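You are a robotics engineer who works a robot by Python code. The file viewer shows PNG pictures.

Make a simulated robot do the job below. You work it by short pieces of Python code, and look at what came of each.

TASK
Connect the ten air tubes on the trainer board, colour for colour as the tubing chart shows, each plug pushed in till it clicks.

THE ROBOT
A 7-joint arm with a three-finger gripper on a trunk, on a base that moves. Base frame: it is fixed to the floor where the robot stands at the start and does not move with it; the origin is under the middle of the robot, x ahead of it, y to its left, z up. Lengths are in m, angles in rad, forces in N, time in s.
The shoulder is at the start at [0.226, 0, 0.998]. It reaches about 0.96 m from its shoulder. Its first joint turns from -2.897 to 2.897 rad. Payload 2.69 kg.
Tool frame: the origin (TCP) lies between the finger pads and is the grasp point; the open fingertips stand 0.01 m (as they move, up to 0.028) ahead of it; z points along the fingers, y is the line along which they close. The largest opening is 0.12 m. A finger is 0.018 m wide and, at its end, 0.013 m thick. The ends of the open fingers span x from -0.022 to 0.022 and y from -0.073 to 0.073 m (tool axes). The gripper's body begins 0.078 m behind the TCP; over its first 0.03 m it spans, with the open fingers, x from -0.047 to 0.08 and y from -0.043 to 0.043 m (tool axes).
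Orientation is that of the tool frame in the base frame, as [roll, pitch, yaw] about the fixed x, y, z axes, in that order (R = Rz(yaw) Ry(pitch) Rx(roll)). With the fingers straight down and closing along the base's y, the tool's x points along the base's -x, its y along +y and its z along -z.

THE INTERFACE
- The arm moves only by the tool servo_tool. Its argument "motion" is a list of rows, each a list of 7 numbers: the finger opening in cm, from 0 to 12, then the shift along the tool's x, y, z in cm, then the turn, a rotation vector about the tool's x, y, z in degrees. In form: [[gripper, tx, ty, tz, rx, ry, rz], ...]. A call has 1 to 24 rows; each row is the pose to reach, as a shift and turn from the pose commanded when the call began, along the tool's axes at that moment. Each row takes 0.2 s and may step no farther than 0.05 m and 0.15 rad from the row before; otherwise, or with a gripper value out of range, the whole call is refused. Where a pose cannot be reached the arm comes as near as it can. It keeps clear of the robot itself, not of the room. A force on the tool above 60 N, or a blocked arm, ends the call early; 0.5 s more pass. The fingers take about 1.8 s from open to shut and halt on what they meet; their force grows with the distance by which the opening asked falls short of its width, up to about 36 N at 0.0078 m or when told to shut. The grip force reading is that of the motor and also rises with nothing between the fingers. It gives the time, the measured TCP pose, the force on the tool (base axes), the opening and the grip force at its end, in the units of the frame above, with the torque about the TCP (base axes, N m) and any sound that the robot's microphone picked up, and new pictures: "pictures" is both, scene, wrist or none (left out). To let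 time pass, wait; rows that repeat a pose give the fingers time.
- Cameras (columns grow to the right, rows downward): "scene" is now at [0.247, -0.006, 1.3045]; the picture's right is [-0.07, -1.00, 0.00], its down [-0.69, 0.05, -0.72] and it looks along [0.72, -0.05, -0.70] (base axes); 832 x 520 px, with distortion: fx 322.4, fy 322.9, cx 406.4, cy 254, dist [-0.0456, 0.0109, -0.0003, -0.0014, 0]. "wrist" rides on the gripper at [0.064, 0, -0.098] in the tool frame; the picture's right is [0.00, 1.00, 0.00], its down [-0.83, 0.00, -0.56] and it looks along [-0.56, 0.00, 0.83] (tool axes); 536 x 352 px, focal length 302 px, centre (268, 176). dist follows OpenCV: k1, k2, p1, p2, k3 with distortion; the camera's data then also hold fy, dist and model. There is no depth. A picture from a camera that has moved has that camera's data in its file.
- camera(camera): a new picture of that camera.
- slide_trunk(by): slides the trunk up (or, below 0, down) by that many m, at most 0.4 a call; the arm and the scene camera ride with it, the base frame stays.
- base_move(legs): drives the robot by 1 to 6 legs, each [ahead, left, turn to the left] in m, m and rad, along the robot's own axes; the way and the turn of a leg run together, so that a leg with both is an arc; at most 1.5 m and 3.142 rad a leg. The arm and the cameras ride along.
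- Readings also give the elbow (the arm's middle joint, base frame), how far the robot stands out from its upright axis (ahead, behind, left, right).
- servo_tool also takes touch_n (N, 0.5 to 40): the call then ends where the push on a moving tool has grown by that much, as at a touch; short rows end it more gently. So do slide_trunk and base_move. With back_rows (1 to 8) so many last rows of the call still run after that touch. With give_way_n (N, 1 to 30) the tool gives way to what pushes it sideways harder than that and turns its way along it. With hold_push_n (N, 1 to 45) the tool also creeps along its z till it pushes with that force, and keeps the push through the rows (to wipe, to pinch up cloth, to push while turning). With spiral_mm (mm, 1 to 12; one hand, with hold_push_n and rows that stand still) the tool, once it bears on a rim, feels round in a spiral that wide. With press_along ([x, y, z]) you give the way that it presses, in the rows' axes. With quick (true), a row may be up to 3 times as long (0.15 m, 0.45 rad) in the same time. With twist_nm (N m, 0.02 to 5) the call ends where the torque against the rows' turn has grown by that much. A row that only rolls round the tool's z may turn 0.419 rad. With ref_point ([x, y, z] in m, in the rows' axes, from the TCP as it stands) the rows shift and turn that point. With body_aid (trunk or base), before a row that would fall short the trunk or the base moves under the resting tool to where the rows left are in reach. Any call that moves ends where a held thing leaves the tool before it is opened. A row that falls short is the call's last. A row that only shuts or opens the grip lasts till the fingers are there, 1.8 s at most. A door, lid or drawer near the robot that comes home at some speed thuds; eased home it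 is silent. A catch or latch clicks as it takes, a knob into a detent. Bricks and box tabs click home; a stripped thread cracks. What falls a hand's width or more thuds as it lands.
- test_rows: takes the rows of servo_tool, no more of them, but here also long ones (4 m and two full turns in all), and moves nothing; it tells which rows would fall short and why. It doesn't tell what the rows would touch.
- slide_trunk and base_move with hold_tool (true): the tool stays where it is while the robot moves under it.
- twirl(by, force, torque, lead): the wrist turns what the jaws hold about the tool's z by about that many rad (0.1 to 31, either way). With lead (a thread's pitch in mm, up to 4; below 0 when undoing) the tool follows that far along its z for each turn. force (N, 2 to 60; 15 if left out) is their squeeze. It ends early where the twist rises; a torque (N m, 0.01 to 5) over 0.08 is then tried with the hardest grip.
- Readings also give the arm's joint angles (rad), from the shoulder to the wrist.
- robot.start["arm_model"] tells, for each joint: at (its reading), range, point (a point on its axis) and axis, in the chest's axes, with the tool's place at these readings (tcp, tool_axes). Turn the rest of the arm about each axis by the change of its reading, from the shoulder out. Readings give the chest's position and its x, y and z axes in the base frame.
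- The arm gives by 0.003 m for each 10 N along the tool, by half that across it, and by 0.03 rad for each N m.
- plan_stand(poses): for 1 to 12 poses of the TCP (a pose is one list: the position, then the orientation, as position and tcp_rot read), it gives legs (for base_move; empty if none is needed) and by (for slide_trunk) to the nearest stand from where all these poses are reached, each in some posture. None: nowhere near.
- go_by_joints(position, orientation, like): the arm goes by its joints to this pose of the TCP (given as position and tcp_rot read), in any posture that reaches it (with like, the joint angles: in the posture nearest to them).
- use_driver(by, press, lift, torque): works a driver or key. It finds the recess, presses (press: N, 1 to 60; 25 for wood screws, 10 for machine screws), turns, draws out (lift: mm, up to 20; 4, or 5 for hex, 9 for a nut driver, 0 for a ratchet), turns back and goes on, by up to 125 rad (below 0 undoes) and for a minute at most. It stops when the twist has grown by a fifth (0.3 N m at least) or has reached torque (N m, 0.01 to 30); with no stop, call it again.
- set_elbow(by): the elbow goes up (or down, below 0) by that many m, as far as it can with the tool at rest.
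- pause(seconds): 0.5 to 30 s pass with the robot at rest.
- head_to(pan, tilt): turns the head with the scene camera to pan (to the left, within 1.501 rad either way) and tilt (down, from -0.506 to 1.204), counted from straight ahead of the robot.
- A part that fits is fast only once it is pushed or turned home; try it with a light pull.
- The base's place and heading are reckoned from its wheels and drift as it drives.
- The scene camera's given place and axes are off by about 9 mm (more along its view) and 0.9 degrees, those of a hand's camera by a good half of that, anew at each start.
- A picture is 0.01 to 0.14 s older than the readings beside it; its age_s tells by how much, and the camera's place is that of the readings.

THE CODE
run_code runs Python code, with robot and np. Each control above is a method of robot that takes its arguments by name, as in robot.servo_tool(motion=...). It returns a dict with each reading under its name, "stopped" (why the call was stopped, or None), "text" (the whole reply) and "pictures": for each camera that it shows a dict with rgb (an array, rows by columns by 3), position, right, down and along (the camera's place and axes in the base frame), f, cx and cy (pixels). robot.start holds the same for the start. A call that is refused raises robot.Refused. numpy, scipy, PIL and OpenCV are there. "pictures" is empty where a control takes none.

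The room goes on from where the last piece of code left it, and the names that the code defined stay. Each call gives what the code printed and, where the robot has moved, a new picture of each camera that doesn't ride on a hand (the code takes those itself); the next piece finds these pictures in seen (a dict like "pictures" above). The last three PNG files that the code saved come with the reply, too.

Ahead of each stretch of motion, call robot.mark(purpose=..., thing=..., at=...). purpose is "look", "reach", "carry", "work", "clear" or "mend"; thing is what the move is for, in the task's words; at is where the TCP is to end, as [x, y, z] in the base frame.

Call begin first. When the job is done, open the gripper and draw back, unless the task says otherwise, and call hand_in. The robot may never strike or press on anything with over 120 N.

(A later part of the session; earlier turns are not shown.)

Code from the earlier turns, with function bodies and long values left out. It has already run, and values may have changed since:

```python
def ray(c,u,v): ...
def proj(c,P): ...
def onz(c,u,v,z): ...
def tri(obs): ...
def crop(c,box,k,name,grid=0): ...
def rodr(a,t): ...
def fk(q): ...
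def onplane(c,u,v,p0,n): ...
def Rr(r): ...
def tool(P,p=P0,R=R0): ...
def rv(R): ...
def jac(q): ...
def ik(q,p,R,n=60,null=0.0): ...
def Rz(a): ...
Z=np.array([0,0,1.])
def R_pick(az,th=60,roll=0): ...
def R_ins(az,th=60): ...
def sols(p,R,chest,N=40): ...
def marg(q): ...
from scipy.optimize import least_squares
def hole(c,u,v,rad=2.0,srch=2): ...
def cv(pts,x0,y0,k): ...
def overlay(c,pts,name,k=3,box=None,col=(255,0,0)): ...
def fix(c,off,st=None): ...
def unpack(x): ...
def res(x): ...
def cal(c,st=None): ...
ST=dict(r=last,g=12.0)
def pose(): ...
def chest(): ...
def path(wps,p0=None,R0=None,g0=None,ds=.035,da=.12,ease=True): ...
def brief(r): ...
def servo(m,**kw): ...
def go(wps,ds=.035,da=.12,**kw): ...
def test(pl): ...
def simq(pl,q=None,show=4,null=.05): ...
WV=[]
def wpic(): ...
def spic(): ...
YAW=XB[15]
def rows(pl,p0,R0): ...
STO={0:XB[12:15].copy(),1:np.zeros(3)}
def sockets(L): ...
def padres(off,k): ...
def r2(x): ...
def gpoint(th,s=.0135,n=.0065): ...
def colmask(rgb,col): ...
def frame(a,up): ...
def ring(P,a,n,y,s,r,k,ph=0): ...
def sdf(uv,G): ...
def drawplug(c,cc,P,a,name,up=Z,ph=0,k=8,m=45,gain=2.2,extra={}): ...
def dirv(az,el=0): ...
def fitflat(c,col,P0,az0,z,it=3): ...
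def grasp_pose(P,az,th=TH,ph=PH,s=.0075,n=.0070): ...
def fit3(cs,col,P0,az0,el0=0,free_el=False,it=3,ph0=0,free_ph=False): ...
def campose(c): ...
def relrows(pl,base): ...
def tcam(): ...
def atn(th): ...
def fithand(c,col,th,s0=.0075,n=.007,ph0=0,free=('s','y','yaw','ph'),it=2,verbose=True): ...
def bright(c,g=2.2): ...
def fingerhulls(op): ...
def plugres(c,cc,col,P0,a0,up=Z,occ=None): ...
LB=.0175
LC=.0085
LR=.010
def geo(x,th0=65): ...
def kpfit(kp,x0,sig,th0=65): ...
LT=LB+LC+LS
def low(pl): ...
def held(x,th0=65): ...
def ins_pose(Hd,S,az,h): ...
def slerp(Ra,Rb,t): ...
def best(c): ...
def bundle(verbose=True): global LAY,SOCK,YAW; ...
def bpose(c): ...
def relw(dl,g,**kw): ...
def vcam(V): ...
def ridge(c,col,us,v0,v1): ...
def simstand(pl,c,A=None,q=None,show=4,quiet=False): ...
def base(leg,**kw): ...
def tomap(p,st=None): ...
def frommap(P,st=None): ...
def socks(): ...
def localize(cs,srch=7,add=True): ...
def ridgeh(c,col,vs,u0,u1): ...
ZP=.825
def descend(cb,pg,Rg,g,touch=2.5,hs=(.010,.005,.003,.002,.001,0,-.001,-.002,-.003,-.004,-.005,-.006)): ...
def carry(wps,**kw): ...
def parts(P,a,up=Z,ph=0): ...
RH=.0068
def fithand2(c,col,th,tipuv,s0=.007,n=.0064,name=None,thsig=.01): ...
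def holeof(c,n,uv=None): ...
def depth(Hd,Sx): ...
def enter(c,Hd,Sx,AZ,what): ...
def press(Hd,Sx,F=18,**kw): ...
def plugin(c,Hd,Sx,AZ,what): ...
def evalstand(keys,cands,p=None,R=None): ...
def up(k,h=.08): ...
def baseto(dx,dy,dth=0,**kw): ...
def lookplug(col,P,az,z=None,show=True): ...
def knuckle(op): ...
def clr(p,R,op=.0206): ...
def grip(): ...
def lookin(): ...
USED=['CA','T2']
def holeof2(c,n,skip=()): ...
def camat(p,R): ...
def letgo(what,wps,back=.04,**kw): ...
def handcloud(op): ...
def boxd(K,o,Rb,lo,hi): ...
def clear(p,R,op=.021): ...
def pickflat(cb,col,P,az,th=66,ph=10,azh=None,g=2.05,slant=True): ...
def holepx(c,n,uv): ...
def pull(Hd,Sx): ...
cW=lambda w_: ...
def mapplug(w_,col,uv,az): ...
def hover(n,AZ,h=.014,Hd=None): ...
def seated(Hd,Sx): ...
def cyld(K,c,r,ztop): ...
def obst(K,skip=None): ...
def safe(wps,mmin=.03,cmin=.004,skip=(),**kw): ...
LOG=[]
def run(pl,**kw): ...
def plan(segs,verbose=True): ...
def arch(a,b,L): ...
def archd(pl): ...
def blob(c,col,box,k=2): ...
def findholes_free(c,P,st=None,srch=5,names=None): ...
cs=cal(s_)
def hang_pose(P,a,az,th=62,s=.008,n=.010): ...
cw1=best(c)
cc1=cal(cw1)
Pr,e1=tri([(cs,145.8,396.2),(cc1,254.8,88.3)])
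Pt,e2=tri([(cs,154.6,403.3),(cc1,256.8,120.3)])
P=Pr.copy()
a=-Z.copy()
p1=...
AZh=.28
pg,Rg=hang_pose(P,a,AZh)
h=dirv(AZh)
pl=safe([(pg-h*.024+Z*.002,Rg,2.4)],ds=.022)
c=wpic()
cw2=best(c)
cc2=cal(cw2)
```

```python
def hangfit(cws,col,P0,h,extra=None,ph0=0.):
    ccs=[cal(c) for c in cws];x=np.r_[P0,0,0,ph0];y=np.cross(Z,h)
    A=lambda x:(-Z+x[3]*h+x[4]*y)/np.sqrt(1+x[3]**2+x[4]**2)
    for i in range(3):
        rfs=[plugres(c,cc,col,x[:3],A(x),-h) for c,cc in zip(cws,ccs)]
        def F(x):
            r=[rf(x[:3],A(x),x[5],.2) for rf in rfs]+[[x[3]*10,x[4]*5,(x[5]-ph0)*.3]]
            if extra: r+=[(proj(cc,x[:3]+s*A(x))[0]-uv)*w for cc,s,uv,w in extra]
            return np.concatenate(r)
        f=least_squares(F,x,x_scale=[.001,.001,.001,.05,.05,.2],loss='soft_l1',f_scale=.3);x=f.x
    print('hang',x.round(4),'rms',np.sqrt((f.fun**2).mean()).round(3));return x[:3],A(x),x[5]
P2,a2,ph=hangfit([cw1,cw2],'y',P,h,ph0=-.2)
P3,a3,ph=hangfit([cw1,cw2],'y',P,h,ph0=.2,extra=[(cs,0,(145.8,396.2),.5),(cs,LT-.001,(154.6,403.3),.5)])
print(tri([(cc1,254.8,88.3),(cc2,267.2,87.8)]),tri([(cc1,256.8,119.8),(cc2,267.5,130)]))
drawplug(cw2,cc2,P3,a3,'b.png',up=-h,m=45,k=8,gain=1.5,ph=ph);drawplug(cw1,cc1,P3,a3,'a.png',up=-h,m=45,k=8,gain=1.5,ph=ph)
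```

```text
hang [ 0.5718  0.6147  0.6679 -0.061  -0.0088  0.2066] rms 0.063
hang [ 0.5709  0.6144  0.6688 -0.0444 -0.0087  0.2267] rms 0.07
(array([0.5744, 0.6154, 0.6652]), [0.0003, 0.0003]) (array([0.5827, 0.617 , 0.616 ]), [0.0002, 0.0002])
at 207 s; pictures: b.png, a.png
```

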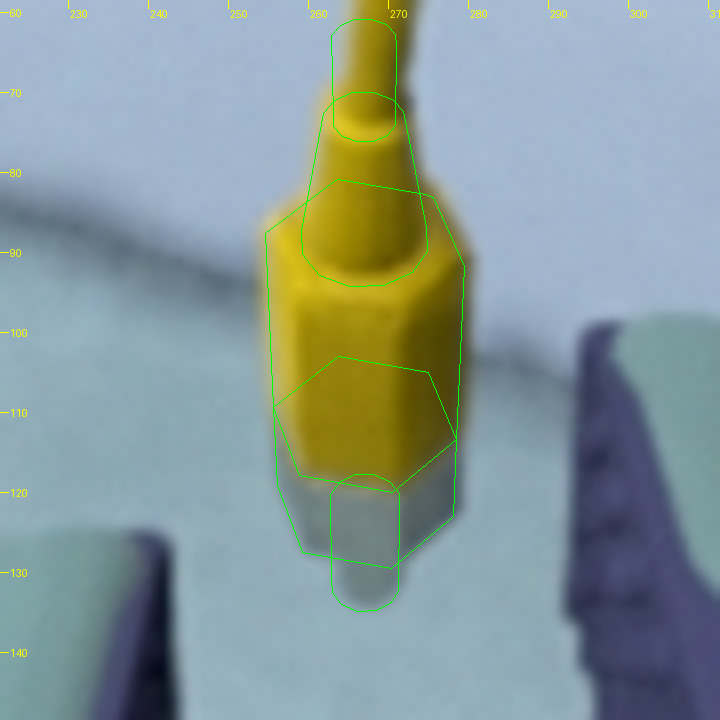

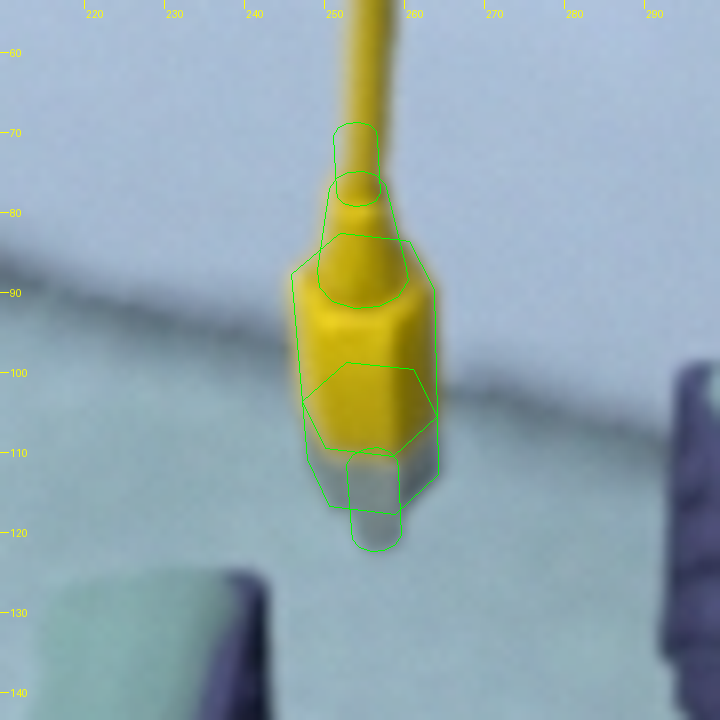

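```python
for cw in (cw1,cw2,best(wpic())):
    Pq,aq,ph=hangfit([cw],'y',(P+P3)/2,h,ph0=.22)
    print('depth',(Pq-cal(cw)['position'])@cal(cw)['along'])
drawplug(cw,cal(cw),Pq,aq,'b.png',up=-h,m=45,k=8,gain=1.5,ph=ph)
```

```text
hang [ 0.5722  0.6149  0.6662 -0.0164 -0.0088  0.2346] rms 0.043
depth 0.2287686964602636
hang [ 0.5703  0.6142  0.6698 -0.0436 -0.0104  0.2228] rms 0.048
depth 0.1588672081825131
hang [ 0.5703  0.6142  0.6698 -0.0449 -0.0103  0.2255] rms 0.048
depth 0.15891928071219988
at 207 s; pictures: b.png
```

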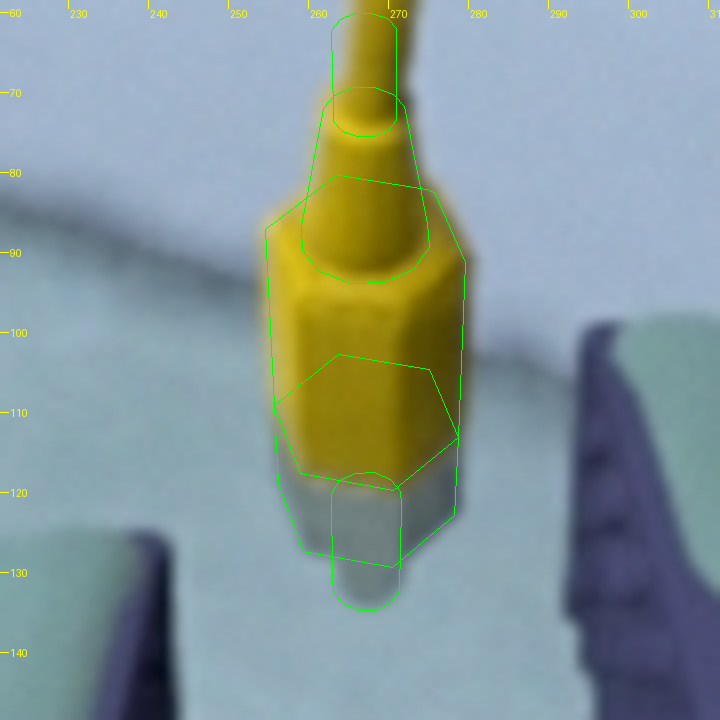

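```python
Pm=np.array([.5690,.6139,.6710]);pg,Rg=hang_pose(Pm,-Z,AZh)
robot.mark(purpose='reach',thing='yellow tube, second plug (for MAIN 14)',at=pg.tolist())
run(safe([(pg,Rg,2.4)],ds=.012))
c=wpic();cw3=best(c);cc3=cal(cw3)
Pq,aq,ph=hangfit([cw3],'y',Pm,h,ph0=.22)
Pq2,aq2,ph=hangfit([cw2,cw3],'y',Pm,h,ph0=.22)
p,R=bpose(c);at,nt=atn(62)
for X in (Pq,Pq2): d=(X-p)@R-gpoint(62,0,0);print('s',d@at,'n',d@nt,'y',d[1])
crop(bright(c,1.3),(168,40,368,240),5,'a.png',10);drawplug(cw3,cc3,Pq2,aq2,'b.png',up=-h,m=45,k=8,gain=1.5,ph=ph)
```

```text
rows 5 margin 0.1 err 0.0 elb [0.45 0.28 1.  ] [0.46 0.29 1.01] q [-0.27  1.62 -2.21  1.85 -2.76  1.46  2.22] 
   hand {} arm {}
t 208.1 p [0.545, 0.608, 0.6728] F [-1.1, -0.3, 0.5] M [0.01, 0.01, -0.05] open 0.0233 0.0 q [-0.28, 1.64, -2.23, 1.85, -2.74, 1.45, 2.26] elbow [0.4543, 0.2872, 1.0076] stop None
   >> joints allow a turn about the tool's z of: [0.873, -5.585]
hang [ 0.5728  0.6146  0.6651 -0.1075 -0.0141  0.2067] rms 0.073
hang [ 0.5661  0.613   0.6732  0.0535 -0.0142  0.3417] rms 0.085
s 0.014105151802664712 n 0.006441156519353104 y 0.0014230858887655266
s 0.0059475197057183085 n 0.013300229915661179 y 0.0011842576628064106
at 208 s; pictures: scene, a.png, b.png
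```

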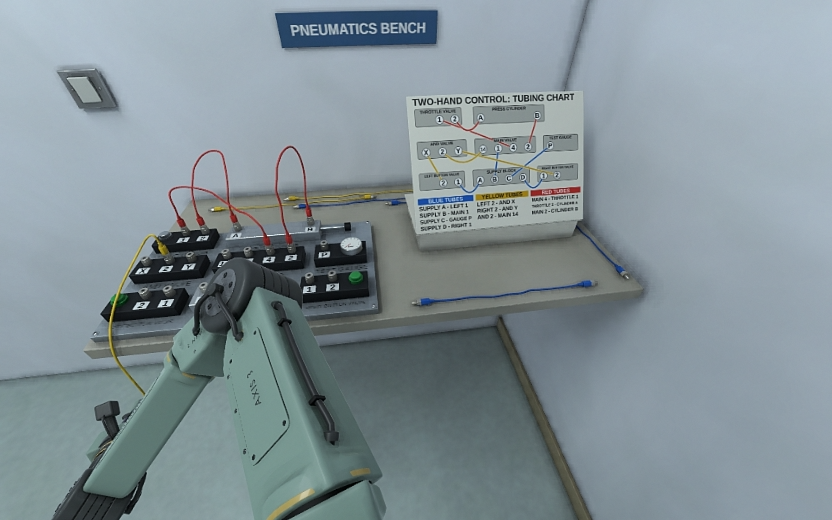

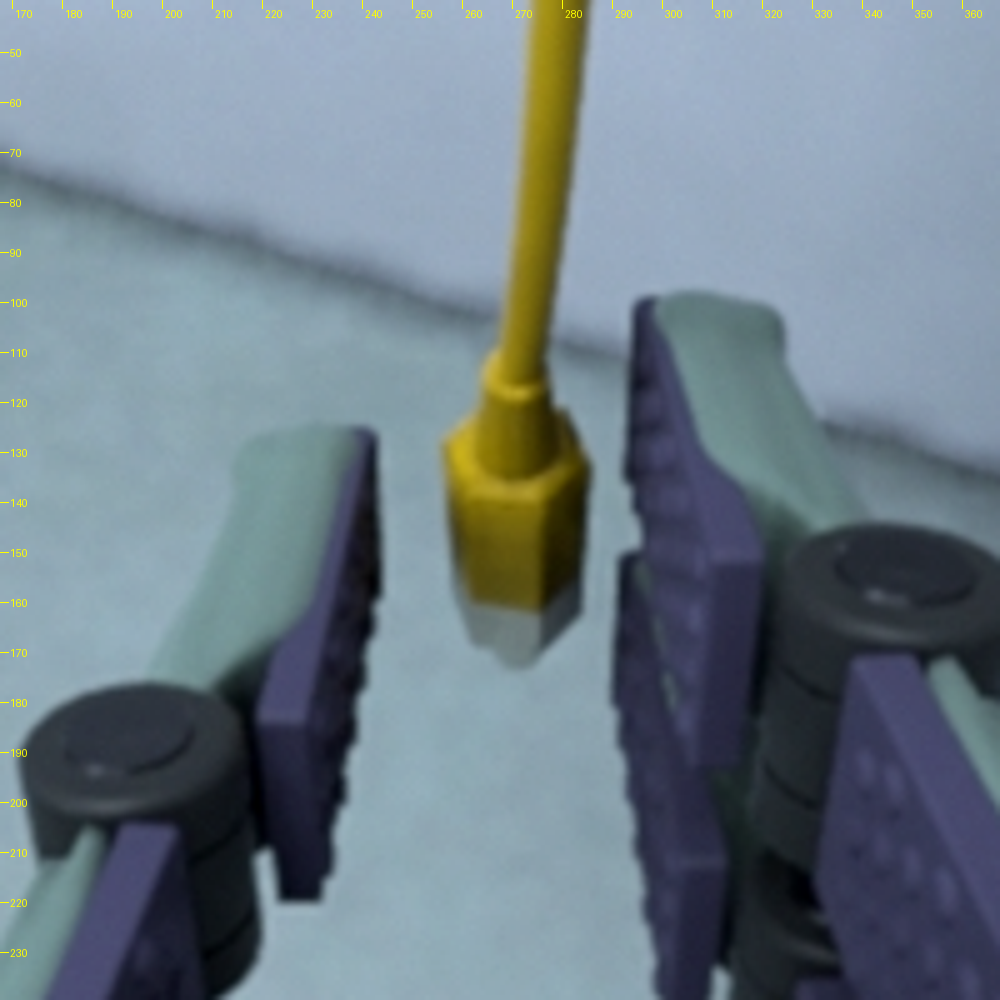

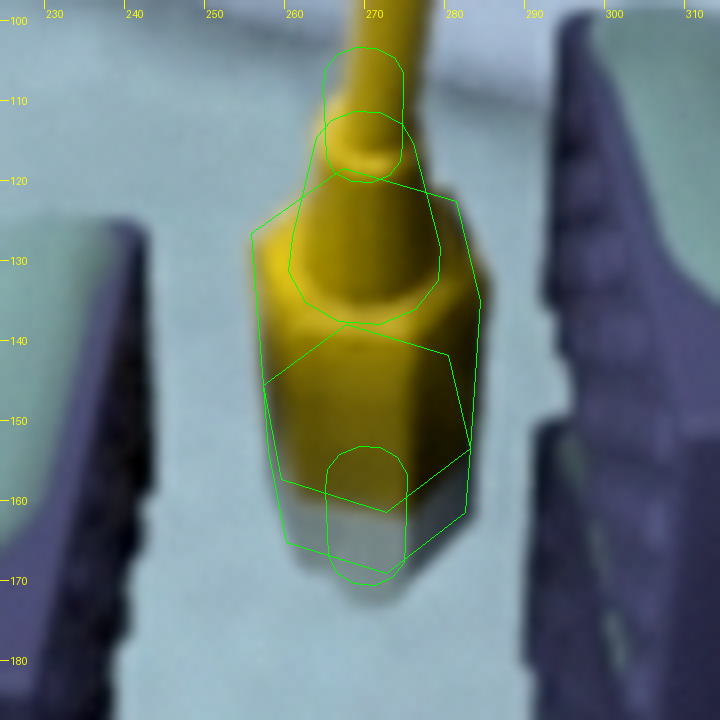

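```python
for nm,u2,u3 in [('ring',(266.5,75),(270.7,117.7)),('rear edge',(264.5,95.5),(268.5,139)),('body bottom',(265,118.7),(269,161)),('tip',(267.3,133.6),(271.3,173))]:
    X,e=tri([(cc2,*u2),(cc3,*u3)]);d=(X-p)@R-gpoint(62,0,0);print(nm,X.round(4),e,'s',round(d@at,4),'n',round(d@nt,4),'y',round(d[1],4))
print(LR,LB,LC,LT,RH)
print(cw2['position']-c['position']*0,np.array(cw2['r']['position']),campose(WV[-3])[0],np.array(cw3['r']['position']),campose(c)[0],p)
```

```text
ring [0.5615 0.6118 0.6876] [0.0003, 0.0003] s -0.0084 n 0.018 y 0.001
rear edge [0.558  0.6117 0.6778] [0.0003, 0.0003] s 0.0014 n 0.0214 y 0.0002
body bottom [0.5573 0.6112 0.6612] [0.0003, 0.0003] s 0.018 n 0.0222 y 0.0005
tip [0.5611 0.6109 0.6429] [0.0003, 0.0003] s 0.0362 n 0.0187 y 0.0019
0.01 0.0175 0.0085 0.037000000000000005 0.0068
[0.462  0.5834 0.7822] [0.5168 0.5985 0.6791] [0.516  0.599  0.6794] [0.545  0.608  0.6728] [0.5445 0.6087 0.6732] [0.5449 0.6082 0.6729]
at 208 s; pictures: none, as the robot has not moved
```

```python
pg2=p-h*.005+Z*.0045-R[:,1]*-.0008
robot.mark(purpose='reach',thing='yellow tube, second plug (for MAIN 14)',at=pg2.tolist())
p0,R0=pose();r=servo(rows([(p0+(pg2-p)*.6,R0,2.1),(p0+(pg2-p),R0,1.8),(p0+(pg2-p),R0,0)],p0,R0))
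c=wpic();crop(bright(c,1.6),(228,80,308,180),10,'c.png',10)
```

```text
t 209.6 p [0.5387, 0.6053, 0.678] F [-0.8, 0.9, -0.1] M [-0.01, 0.0, -0.02] open 0.0126 29.6 q [-0.28, 1.65, -2.23, 1.87, -2.74, 1.46, 2.26] elbow [0.4549, 0.2838, 1.0095] stop None
   >> joints allow a turn about the tool's z of: [0.873, -5.585]
at 210 s; pictures: scene, c.png
```

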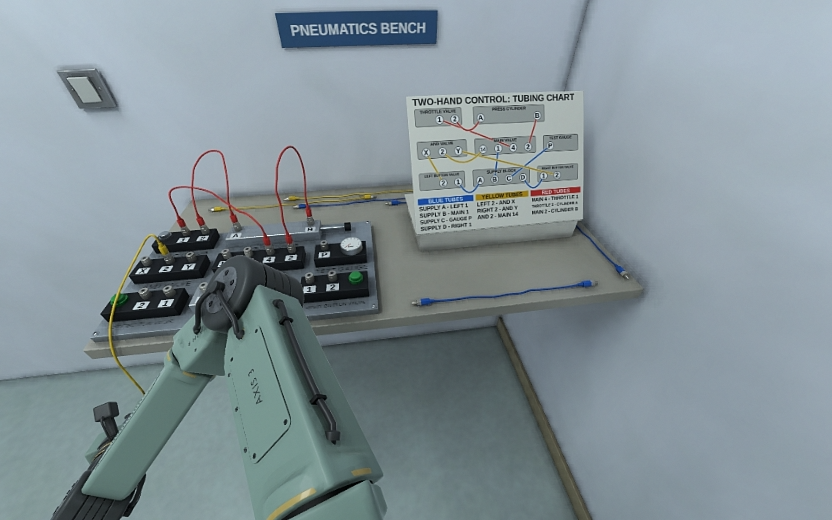

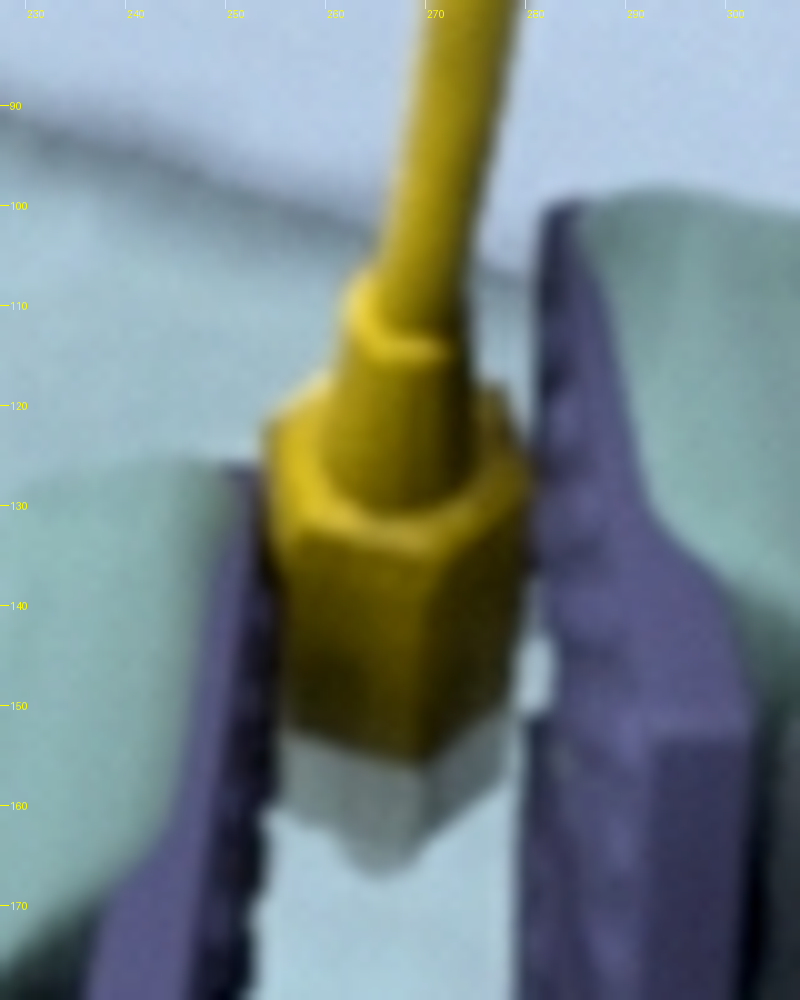

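```python
Hd=fithand2(c,'y',62,(265.6,167.2),n=.010)
AZ=YAW+.2;p1,R1=hover('M14',AZ,Hd=Hd);p1=p1-R1[:,1]*.0015;p0,R0=pose()
pl=safe([(p0-h*.03+Z*.07,R0,0),((.50,.565,.89),slerp(R0,R1,.4),0),((.57,.50,.99),slerp(R0,R1,.8),0),(p1+Z*.03-dirv(AZ)*.045,R1,0),(p1,R1,0)],skip=['M14'])
robot.mark(purpose='carry',thing='yellow tube, second plug to MAIN 14',at=p1.tolist())
run(pl);c=lookin()
```

```text
{'s': 6.17, 'y': -0.13, 'yaw': -1.22, 'ph': -23.21, 'n': 10.0, 'th': 60.84} tipres [-0.1  0. ]
rows 19 margin 0.14 err 0.0 elb [0.42 0.04 1.02] [0.46 0.28 1.15] q [ 0.42  1.77 -1.6   1.91 -2.46  1.31  1.51] 
   hand {'blocks': 0.0342, 'sock': 0.026} arm {}
t 213.8 p [0.7348, 0.4193, 0.9258] F [-0.1, 0.3, 0.1] M [-0.02, 0.04, 0.01] open 0.0126 36.2 q [0.41, 1.78, -1.61, 1.9, -2.45, 1.28, 1.51] elbow [0.4378, 0.0519, 1.0727] stop None
   >> joints allow a turn about the tool's z of: [2.094, -4.712]
at 214 s; pictures: scene, a.png, b.png
```

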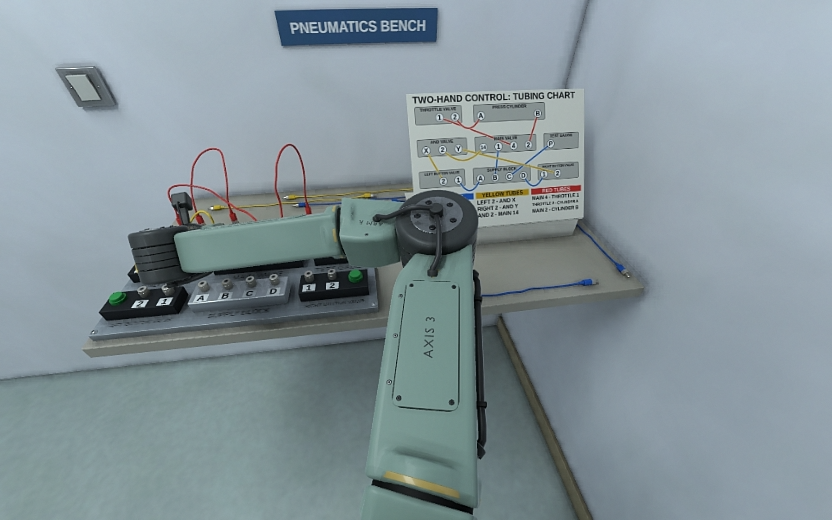

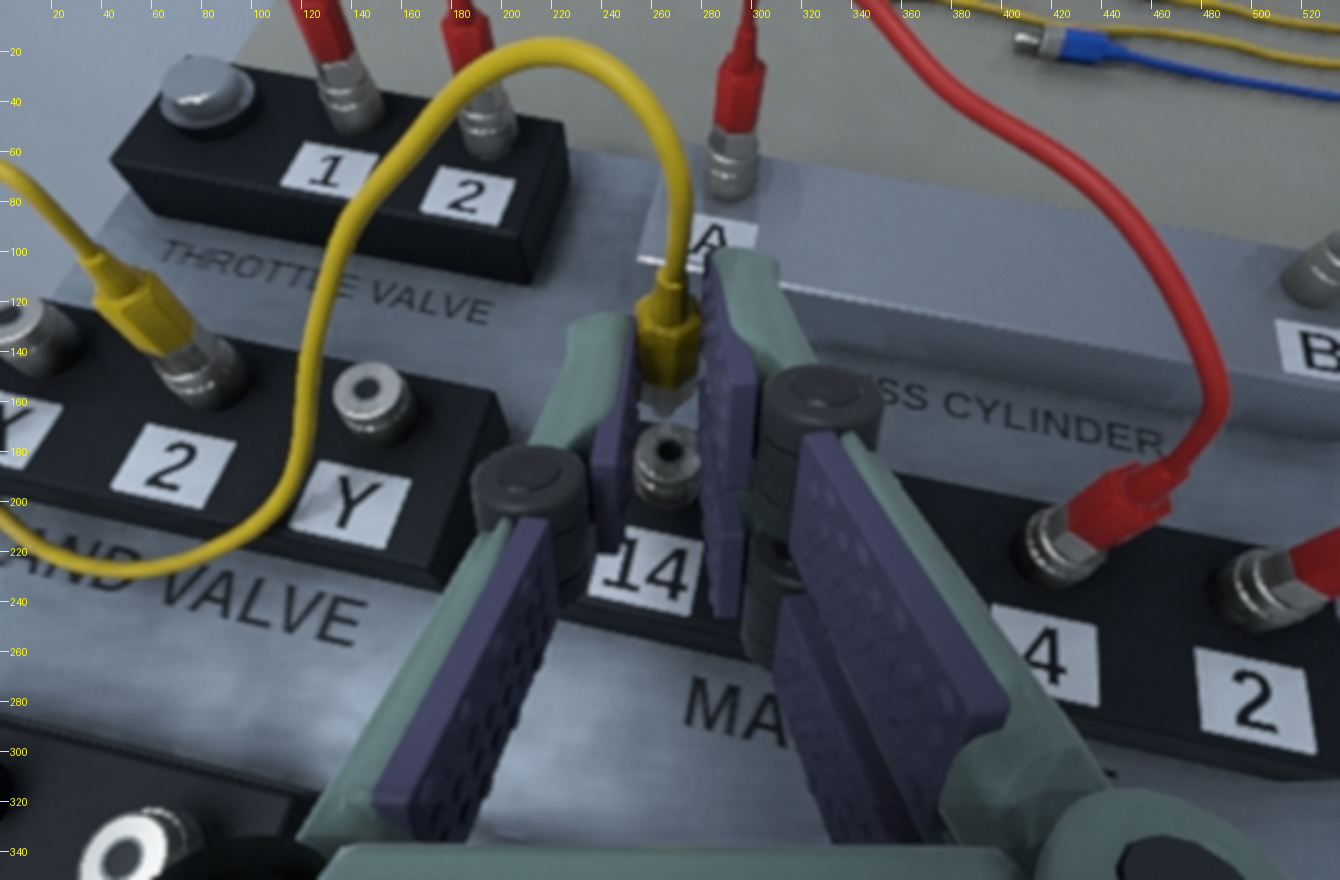

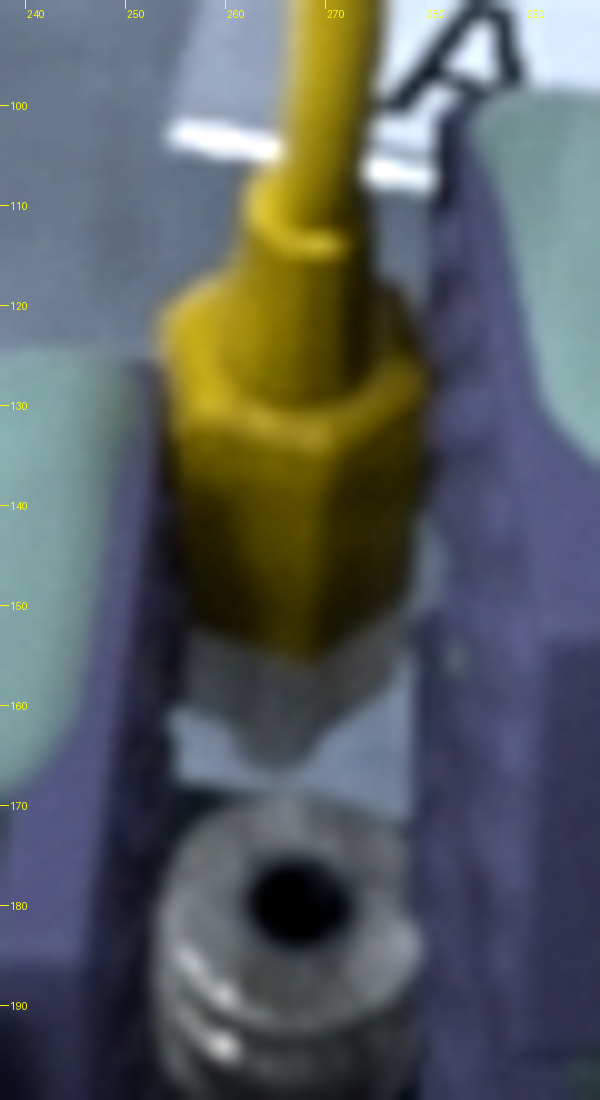

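```python
Hd=fithand2(c,'y',62,(265.2,166.7),n=.010);Sx=holeof(c,'M14')
ok=plugin(c,Hd,Sx,AZ,'yellow plug into MAIN 14')
print(ok and seated(Hd,Sx))
```

```text
{'s': 5.95, 'y': -0.2, 'yaw': -1.46, 'ph': -23.23, 'n': 10.0, 'th': 60.59} tipres [-0.   0.1]
hole [267.3 180.2] map [266.1 178.9] d [-0.0007 -0.0008  0.    ]
t 216.7 p [0.7295, 0.4165, 0.9121] F [-0.2, 0.1, 0.8] M [0.02, -0.01, 0.03] open 0.0122 36.0 q [0.41, 1.77, -1.63, 1.92, -2.47, 1.3, 1.53] elbow [0.4365, 0.0509, 1.0671] stop stopped in row 12: the force on the tool changed by as much as was asked; the commanded pose now lies on the row's line, as far along as the tool got
   >> joints allow a turn about the tool's z of: [1.92, -4.712]
   >> stopped in row 12: the force on the tool changed by as much as was asked; the commanded pose now lies on the row's line, as far along as the tool got
tip [-0.0006 -0.0014 -0.0028]
ON THE RIM
False
at 217 s; pictures: scene
```

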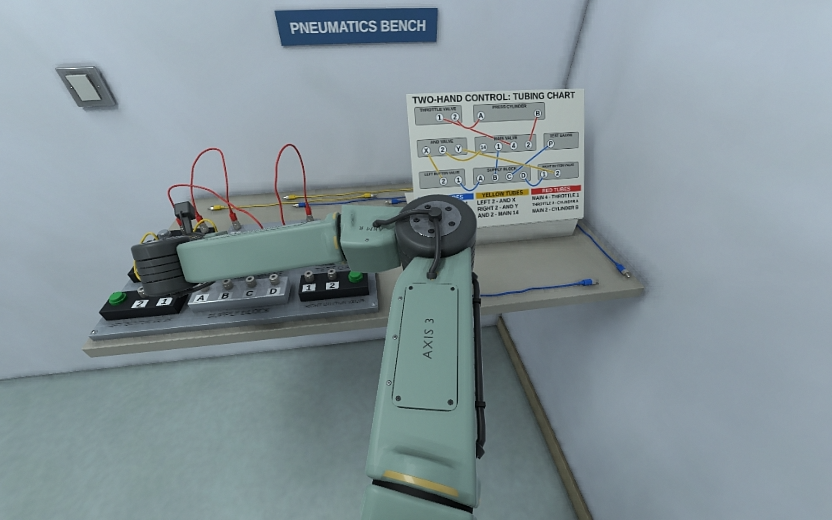

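```python
c=lookin();print(ST['r']['text'][:900])
```

```text
clock: 216.7
position: [0.7295, 0.4165, 0.9121]
tcp_rot: [3.088, -1.053, 0.15]
ft_force: [-0.2, 0.1, 0.8]
wrist_torque: [0.02, -0.01, 0.03]
opening: 0.0122
finger_force: 36.0
joint angles: [0.412, 1.766, -1.63, 1.916, -2.473, 1.304, 1.529]
elbow: [0.4365, 0.0509, 1.0671]
joints allow a turn about the tool's z of: [1.92, -4.712]
trunk travel left (down, up): [-0.575, 0.038]
robot x, y, heading: [-0.1179, 0.1938, -0.074]
stands out: [0.868, 0.306, 0.309, 0.306]
chest position: [0.0079, 0.1895, 0.997]
chest axes: [[0.9977, -0.0675, 0.0], [0.0675, 0.9977, 0.0], [0.0, 0.0, 1.0]]
head pan, tilt: [-0.15, 0.7]
stopped in row 12: the force on the tool changed by as much as was asked; the commanded pose now lies on the row's line, as far along as the tool got
at 217 s; pictures: a.png, b.png
```

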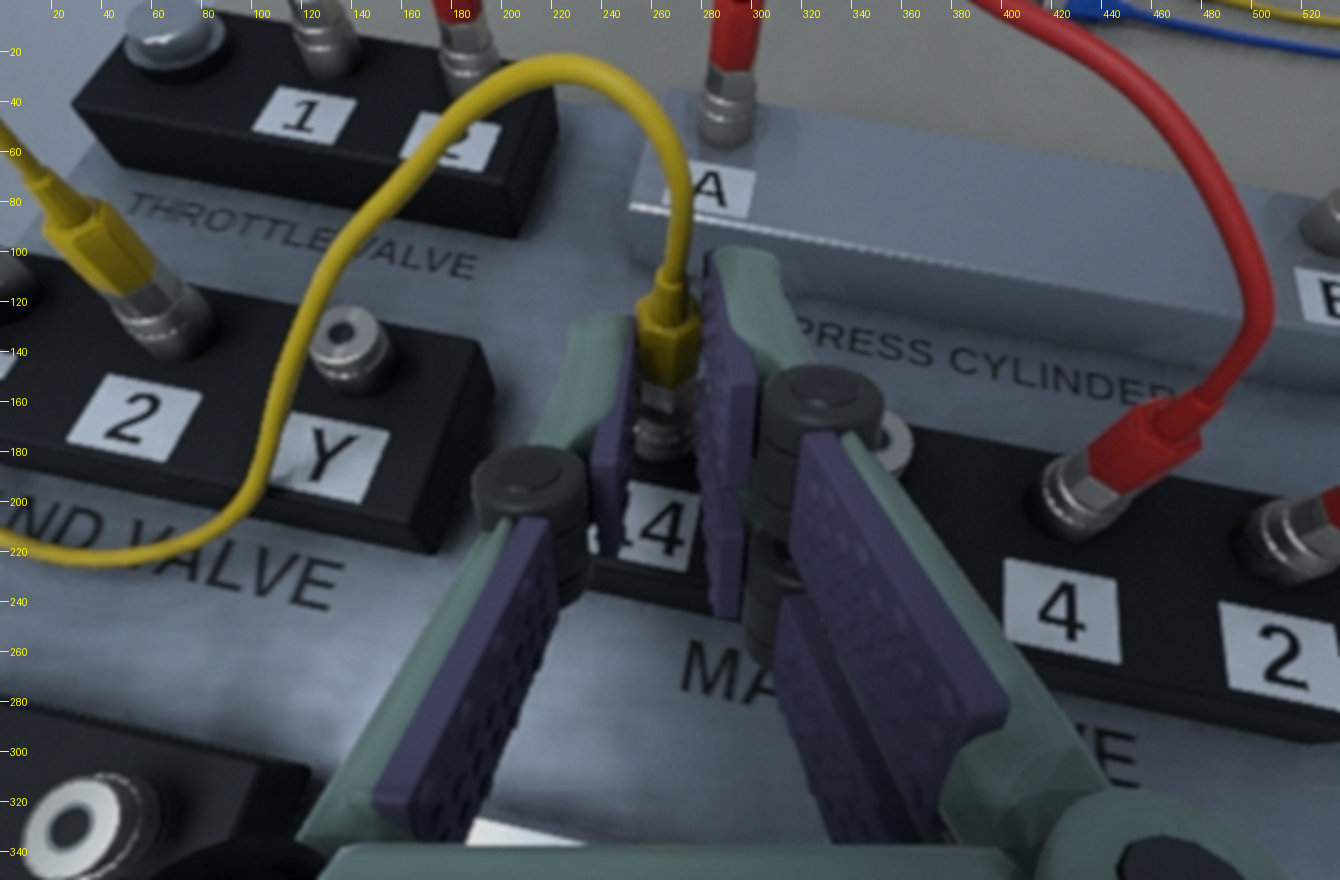

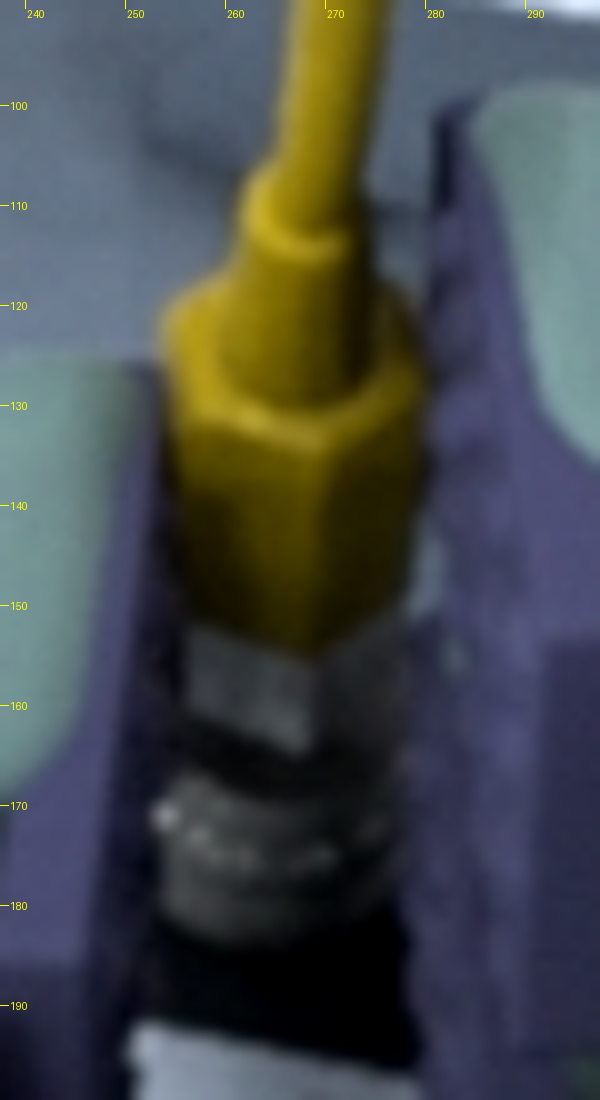

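```python
robot.mark(purpose='work',thing='yellow plug into MAIN 14',at=ins_pose(Hd,Sx,AZ,-.011)[0].tolist())
r=press(Hd,Sx)
if 'snap' in r['text'] or 'click' in r['text']: pull(Hd,Sx);print(seated(Hd,Sx))
else: c=lookin()
```

```text
t 218.1 p [0.7282, 0.4176, 0.905] F [-1.9, -1.5, 15.3] M [-0.01, -0.32, 0.0] open 0.0122 36.1 q [0.41, 1.75, -1.65, 1.92, -2.52, 1.31, 1.55] elbow [0.4412, 0.0485, 1.0574] stop None
   >> mean force: [-0.91, -1.04, 9.9]
   >> joints allow a turn about the tool's z of: [1.92, -4.887]
   >> heard: snap
tip [-0.0011 -0.0002 -0.0093]
t 219.0 p [0.73, 0.4174, 0.9065] F [0.0, -1.1, -6.8] M [0.0, 0.18, -0.01] open 0.0122 36.1 q [0.41, 1.76, -1.63, 1.91, -2.48, 1.31, 1.52] elbow [0.4373, 0.0504, 1.0624] stop None
   >> mean force: [-0.44, -0.84, -5.24]
   >> joints allow a turn about the tool's z of: [1.92, -4.887]
tip [-0.0004 -0.0006 -0.0086]
seat -0.0086 pull -5.24
False
at 219 s; pictures: scene, c.png
```

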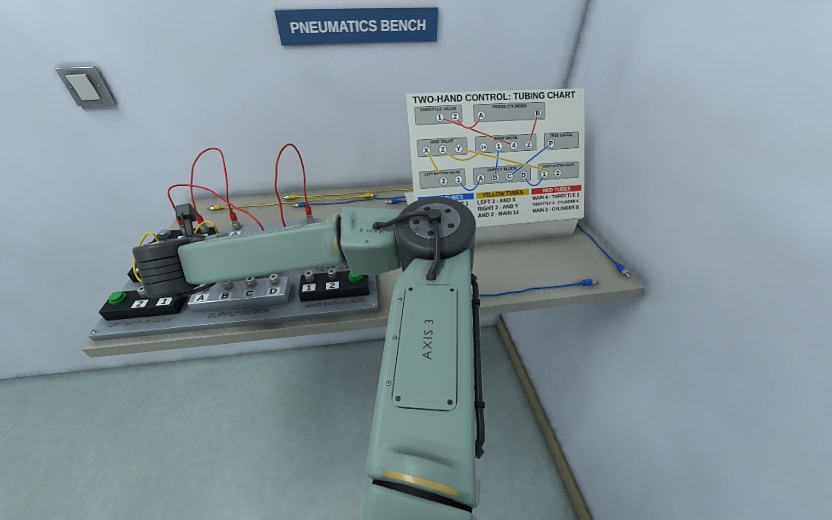

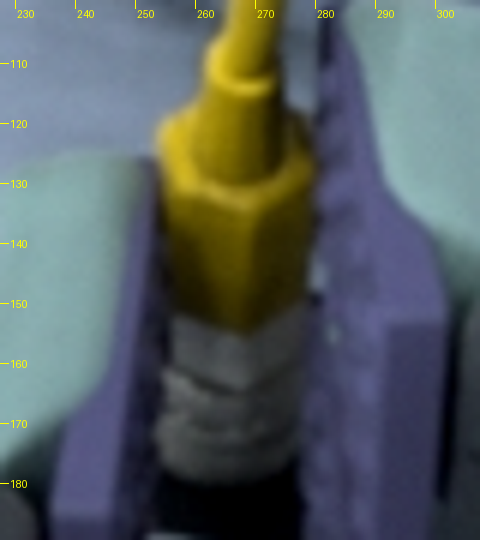

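```python
USED.append('M14')
def azth(R):
    z=R[:,2];x=R[:,0];return 'z'+str(z.round(2))+' x'+str(x.round(2))
for i,(pl_,q,c_,q1) in list(enumerate(LOG))[-16:]:
    print(i,'chest',c_[0].round(3),'n',len(pl_),'q1',q1.round(2))
    for k in sorted(set([0,len(pl_)//3,2*len(pl_)//3,len(pl_)-1])): print('      ',pl_[k][0].round(3),azth(pl_[k][1]),round(pl_[k][2],1))
print(STO)
```

```text
0 chest [0.068 0.098 0.997] n 8 q1 [ 1.18  1.7  -1.25  2.   -1.64  0.95  0.26]
       [0.801 0.224 0.91 ] z[ 0.83  0.38 -0.41] x[0.4  0.11 0.91] 2.3
       [0.768 0.194 0.94 ] z[ 0.8   0.38 -0.45] x[0.42 0.17 0.89] 2.2
       [0.747 0.115 0.984] z[ 0.73  0.37 -0.57] x[0.47 0.34 0.82] 2.1
       [0.745 0.075 1.   ] z[ 0.7   0.36 -0.61] x[0.48 0.4  0.78] 2.0
1 chest [0.198 0.187 0.996] n 16 q1 [ 0.44  1.88 -1.78  1.19 -1.63  1.64 -0.84]
       [0.881 0.16  0.998] z[ 0.68  0.34 -0.65] x[0.49 0.44 0.75] 2.0
       [0.932 0.129 0.994] z[ 0.43  0.13 -0.89] x[0.48 0.81 0.35] 2.0
       [0.952 0.129 0.968] z[ 0.22 -0.21 -0.95] x[ 0.28  0.95 -0.14] 2.0
       [0.955 0.134 0.874] z[ 0.14 -0.42 -0.9 ] x[ 0.12  0.91 -0.4 ] 2.0
2 chest [0.198 0.188 0.996] n 19 q1 [ 1.26  1.75 -0.88  1.7  -1.34  1.06  0.08]
       [0.952 0.132 0.87 ] z[ 0.13 -0.42 -0.9 ] x[ 0.14  0.91 -0.4 ] 0.0
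       [0.948 0.108 1.012] z[ 0.31 -0.06 -0.95] x[0.37 0.93 0.07] 0.0
       [0.936 0.083 1.136] z[ 0.61  0.3  -0.74] x[0.47 0.61 0.64] 0.0
       [0.86 0.06 1.21] z[ 0.82  0.4  -0.41] x[0.37 0.18 0.91] 0.0
3 chest [0.198 0.188 0.996] n 5 q1 [ 1.28  1.82 -0.8   1.66 -1.27  1.14  0.1 ]
       [0.857 0.06  1.217] z[ 0.82  0.4  -0.41] x[0.37 0.18 0.91] 0.0
       [0.848 0.06  1.231] z[ 0.82  0.4  -0.41] x[0.37 0.18 0.91] 0.0
       [0.833 0.06  1.255] z[ 0.82  0.4  -0.41] x[0.37 0.18 0.91] 0.0
       [0.83 0.06 1.26] z[ 0.82  0.4  -0.41] x[0.37 0.18 0.91] 0.0
4 chest [0.007 0.189 0.996] n 26 q1 [ 0.18  1.82 -1.44  2.14 -2.44  1.46  1.63]
       [0.63  0.073 1.259] z[ 0.82  0.4  -0.41] x[0.37 0.18 0.91] 0.0
       [0.528 0.28  1.247] z[ 0.82  0.4  -0.41] x[0.37 0.18 0.91] 0.0
       [0.471 0.51  1.154] z[ 0.82  0.4  -0.41] x[0.37 0.18 0.91] 0.0
       [0.56  0.575 0.995] z[ 0.83  0.39 -0.41] x[0.4  0.1  0.91] 0.0
5 chest [0.008 0.189 0.996] n 11 q1 [ 0.29  1.66 -1.58  1.77 -2.58  1.02  1.4 ]
       [0.573 0.572 0.995] z[ 0.83  0.39 -0.4 ] x[0.4  0.1  0.91] 0.0
       [0.632 0.553 0.983] z[ 0.83  0.38 -0.41] x[0.4  0.11 0.91] 0.0
       [0.707 0.531 0.954] z[ 0.83  0.38 -0.41] x[0.39 0.11 0.91] 0.0
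       [0.742 0.53  0.928] z[ 0.83  0.38 -0.41] x[0.39 0.11 0.91] 0.0
6 chest [0.008 0.189 0.999] n 16 q1 [-0.3   1.7  -2.12  2.08 -2.6   1.72  2.31]
       [0.73  0.524 0.91 ] z[ 0.83  0.38 -0.4 ] x[0.39 0.11 0.91] 2.3
       [0.585 0.51  0.96 ] z[ 0.84  0.37 -0.4 ] x[0.39 0.11 0.91] 2.3
       [0.482 0.546 0.853] z[ 0.87  0.18 -0.47] x[0.46 0.09 0.88] 2.4
       [0.472 0.586 0.728] z[ 0.87  0.18 -0.47] x[0.46 0.09 0.88] 2.4
7 chest [0.008 0.188 1.001] n 6 q1 [-0.28  1.65 -2.22  1.94 -2.74  1.53  2.27]
       [0.476 0.586 0.722] z[ 0.86  0.18 -0.47] x[0.46 0.1  0.88] 2.4
       [0.496 0.592 0.701] z[ 0.86  0.21 -0.47] x[0.46 0.11 0.88] 2.4
       [0.513 0.598 0.683] z[ 0.85  0.24 -0.47] x[0.45 0.13 0.88] 2.4
       [0.516 0.599 0.679] z[ 0.85  0.24 -0.47] x[0.45 0.13 0.88] 2.4
8 chest [0.008 0.188 1.001] n 5 q1 [-0.28  1.64 -2.23  1.85 -2.74  1.45  2.26]
       [0.521 0.6   0.678] z[ 0.85  0.24 -0.47] x[0.45 0.13 0.88] 2.4
       [0.529 0.602 0.676] z[ 0.85  0.24 -0.47] x[0.45 0.13 0.88] 2.4
       [0.542 0.606 0.673] z[ 0.85  0.24 -0.47] x[0.45 0.13 0.88] 2.4
       [0.545 0.607 0.673] z[ 0.85  0.24 -0.47] x[0.45 0.13 0.88] 2.4
9 chest [0.007 0.189 1.002] n 19 q1 [ 0.41  1.78 -1.61  1.9  -2.45  1.28  1.51]
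       [0.531 0.604 0.692] z[ 0.85  0.24 -0.47] x[0.45 0.13 0.88] 0.0
       [0.5   0.569 0.878] z[ 0.86  0.19 -0.48] x[0.46 0.11 0.88] 0.0
       [0.597 0.474 0.987] z[ 0.87  0.11 -0.48] x[0.48 0.08 0.87] 0.0
       [0.731 0.419 0.929] z[ 0.87  0.08 -0.49] x[0.48 0.07 0.87] 0.0
{0: array([ 0.0025,  0.0006, -0.0046]), 1: array([0., 0., 0.]), 2: array([0.0006, 0.0004, 0.0013]), 3: array([ 0.0004,  0.0035, -0.0011]), 4: array([0.0007, 0.0037, 0.0025]), 5: array([0.0002, 0.0041, 0.0041])}
at 219 s; pictures: none, as the robot has not moved
```

```python
arch('A2','M14',.395)
Rm=LOG[1][0][0][1];p,R=pose();hh=R[:,2]*[1,1,0];hh/=np.linalg.norm(hh)
PY1=frommap([1.0033,.0905,ZP]);azY1=-1.659
pg,Rg=grasp_pose(PY1,azY1,66,10,s=.008,n=.0068)
for dx in (.21,.24):
  for pre in [(.68,.15,1.0),(.70,.14,1.0)]:
    print(dx,pre);post=np.array(pre)+[dx,0,0]
    plan([('arm',[(p-hh*.04+Z*.022,R),((.645,.35,.975),slerp(R,Rm,.4)),((.65,.22,1.0),slerp(R,Rm,.8)),(pre,Rm)]),('base',dx,0),('arm',[((.97,.125,.985),slerp(Rm,Rg,.6)),(pg+Z*.07,Rg),(pg+Z*.022,Rg),(pg,Rg)])])
```

```text
0.21 (0.68, 0.15, 1.0)
  arm m 0.33 j 2 E 0.0 q [ 1.18  1.64 -1.2   1.98 -1.62  1.06  0.18] elb [ 0.25 -0.15  1.03] zmin 1.03 hand {} arm {}
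  base m 0.52 j 2 E 0 q [ 1.18  1.64 -1.2   1.98 -1.62  1.06  0.18] elb [ 0.46 -0.15  1.03] zmin 1.03 hand {} arm {}
  arm m 0.27 j 2 E 0.0 q [ 0.47  1.78 -1.73  1.08 -1.75  1.64 -0.93] elb [0.64 0.03 1.07] zmin 1.04 hand {'table': 0.001} arm {'chart': 0.052}
0.21 (0.7, 0.14, 1.0)
  arm m 0.33 j 2 E 0.0 q [ 1.15  1.63 -1.2   1.9  -1.62  1.06  0.12] elb [ 0.26 -0.14  1.03] zmin 1.03 hand {} arm {}
  base m 0.53 j 2 E 0 q [ 1.15  1.63 -1.2   1.9  -1.62  1.06  0.12] elb [ 0.47 -0.14  1.03] zmin 1.03 hand {} arm {}
  arm m 0.27 j 2 E 0.0 q [ 0.47  1.78 -1.72  1.08 -1.75  1.65 -0.93] elb [0.64 0.03 1.07] zmin 1.04 hand {'table': 0.001} arm {'chart': 0.052}
0.24 (0.68, 0.15, 1.0)
  arm m 0.33 j 2 E 0.0 q [ 1.18  1.64 -1.2   1.98 -1.62  1.06  0.18] elb [ 0.25 -0.15  1.03] zmin 1.03 hand {} arm {}
  base m 0.52 j 2 E 0 q [ 1.18  1.64 -1.2   1.98 -1.62  1.06  0.18] elb [ 0.49 -0.15  1.03] zmin 1.03 hand {} arm {}
  arm m 0.25 j 2 E 0.0 q [ 0.56  1.81 -1.71  1.26 -1.73  1.66 -0.84] elb [0.65 0.01 1.08] zmin 1.04 hand {'table': 0.001} arm {'chart': 0.036}
0.24 (0.7, 0.14, 1.0)
  arm m 0.33 j 2 E 0.0 q [ 1.15  1.63 -1.2   1.9  -1.62  1.06  0.12] elb [ 0.26 -0.14  1.03] zmin 1.03 hand {} arm {}
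  base m 0.53 j 2 E 0 q [ 1.15  1.63 -1.2   1.9  -1.62  1.06  0.12] elb [ 0.5  -0.14  1.03] zmin 1.03 hand {} arm {}
  arm m 0.25 j 2 E 0.0 q [ 0.56  1.81 -1.71  1.26 -1.73  1.66 -0.84] elb [0.65 0.01 1.08] zmin 1.04 hand {'table': 0.001} arm {'chart': 0.036}
at 219 s; pictures: none, as the robot has not moved
```

```python
pl=letgo('yellow plug in MAIN 14',[((.645,.35,.975),slerp(R,Rm,.4),2.2),((.65,.22,1.0),slerp(R,Rm,.8),2.0),((.70,.14,1.0),Rm,2.0)],skip=['M14'])
run(pl[:4]) if False else None
robot.mark(purpose='reach',thing='second yellow tube (LEFT 2 - AND X)',at=pg.tolist())
run(pl)
s_=spic();crop(bright(s_,1.3),(70,130,400,370),4,'a.png',20)
```

```text
rows 13 margin 0.34 err 0.0 elb [ 0.26 -0.14  1.03] [0.44 0.05 1.09] q [ 1.14  1.63 -1.2   1.9  -1.62  1.07  0.12] 
   hand {'blocks': 0.0192, 'sock': 0.02} arm {}
t 220.0 p [0.7304, 0.4179, 0.908] F [-0.7, 0.0, 1.1] M [0.03, -0.01, 0.0] open 0.0231 0.1 q [0.41, 1.76, -1.63, 1.92, -2.48, 1.31, 1.53] elbow [0.4373, 0.0504, 1.0624] stop None
   >> joints allow a turn about the tool's z of: [1.92, -4.887]
t 222.9 p [0.7004, 0.1386, 0.9985] F [-0.4, -1.3, -0.6] M [0.01, 0.0, 0.01] open 0.0202 0.0 q [1.18, 1.72, -1.27, 1.9, -1.55, 0.96, 0.11] elbow [0.2532, -0.1448, 1.0574] stop None
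   >> joints allow a turn about the tool's z of: [2.967, -3.142]
at 223 s; pictures: scene, a.png
```

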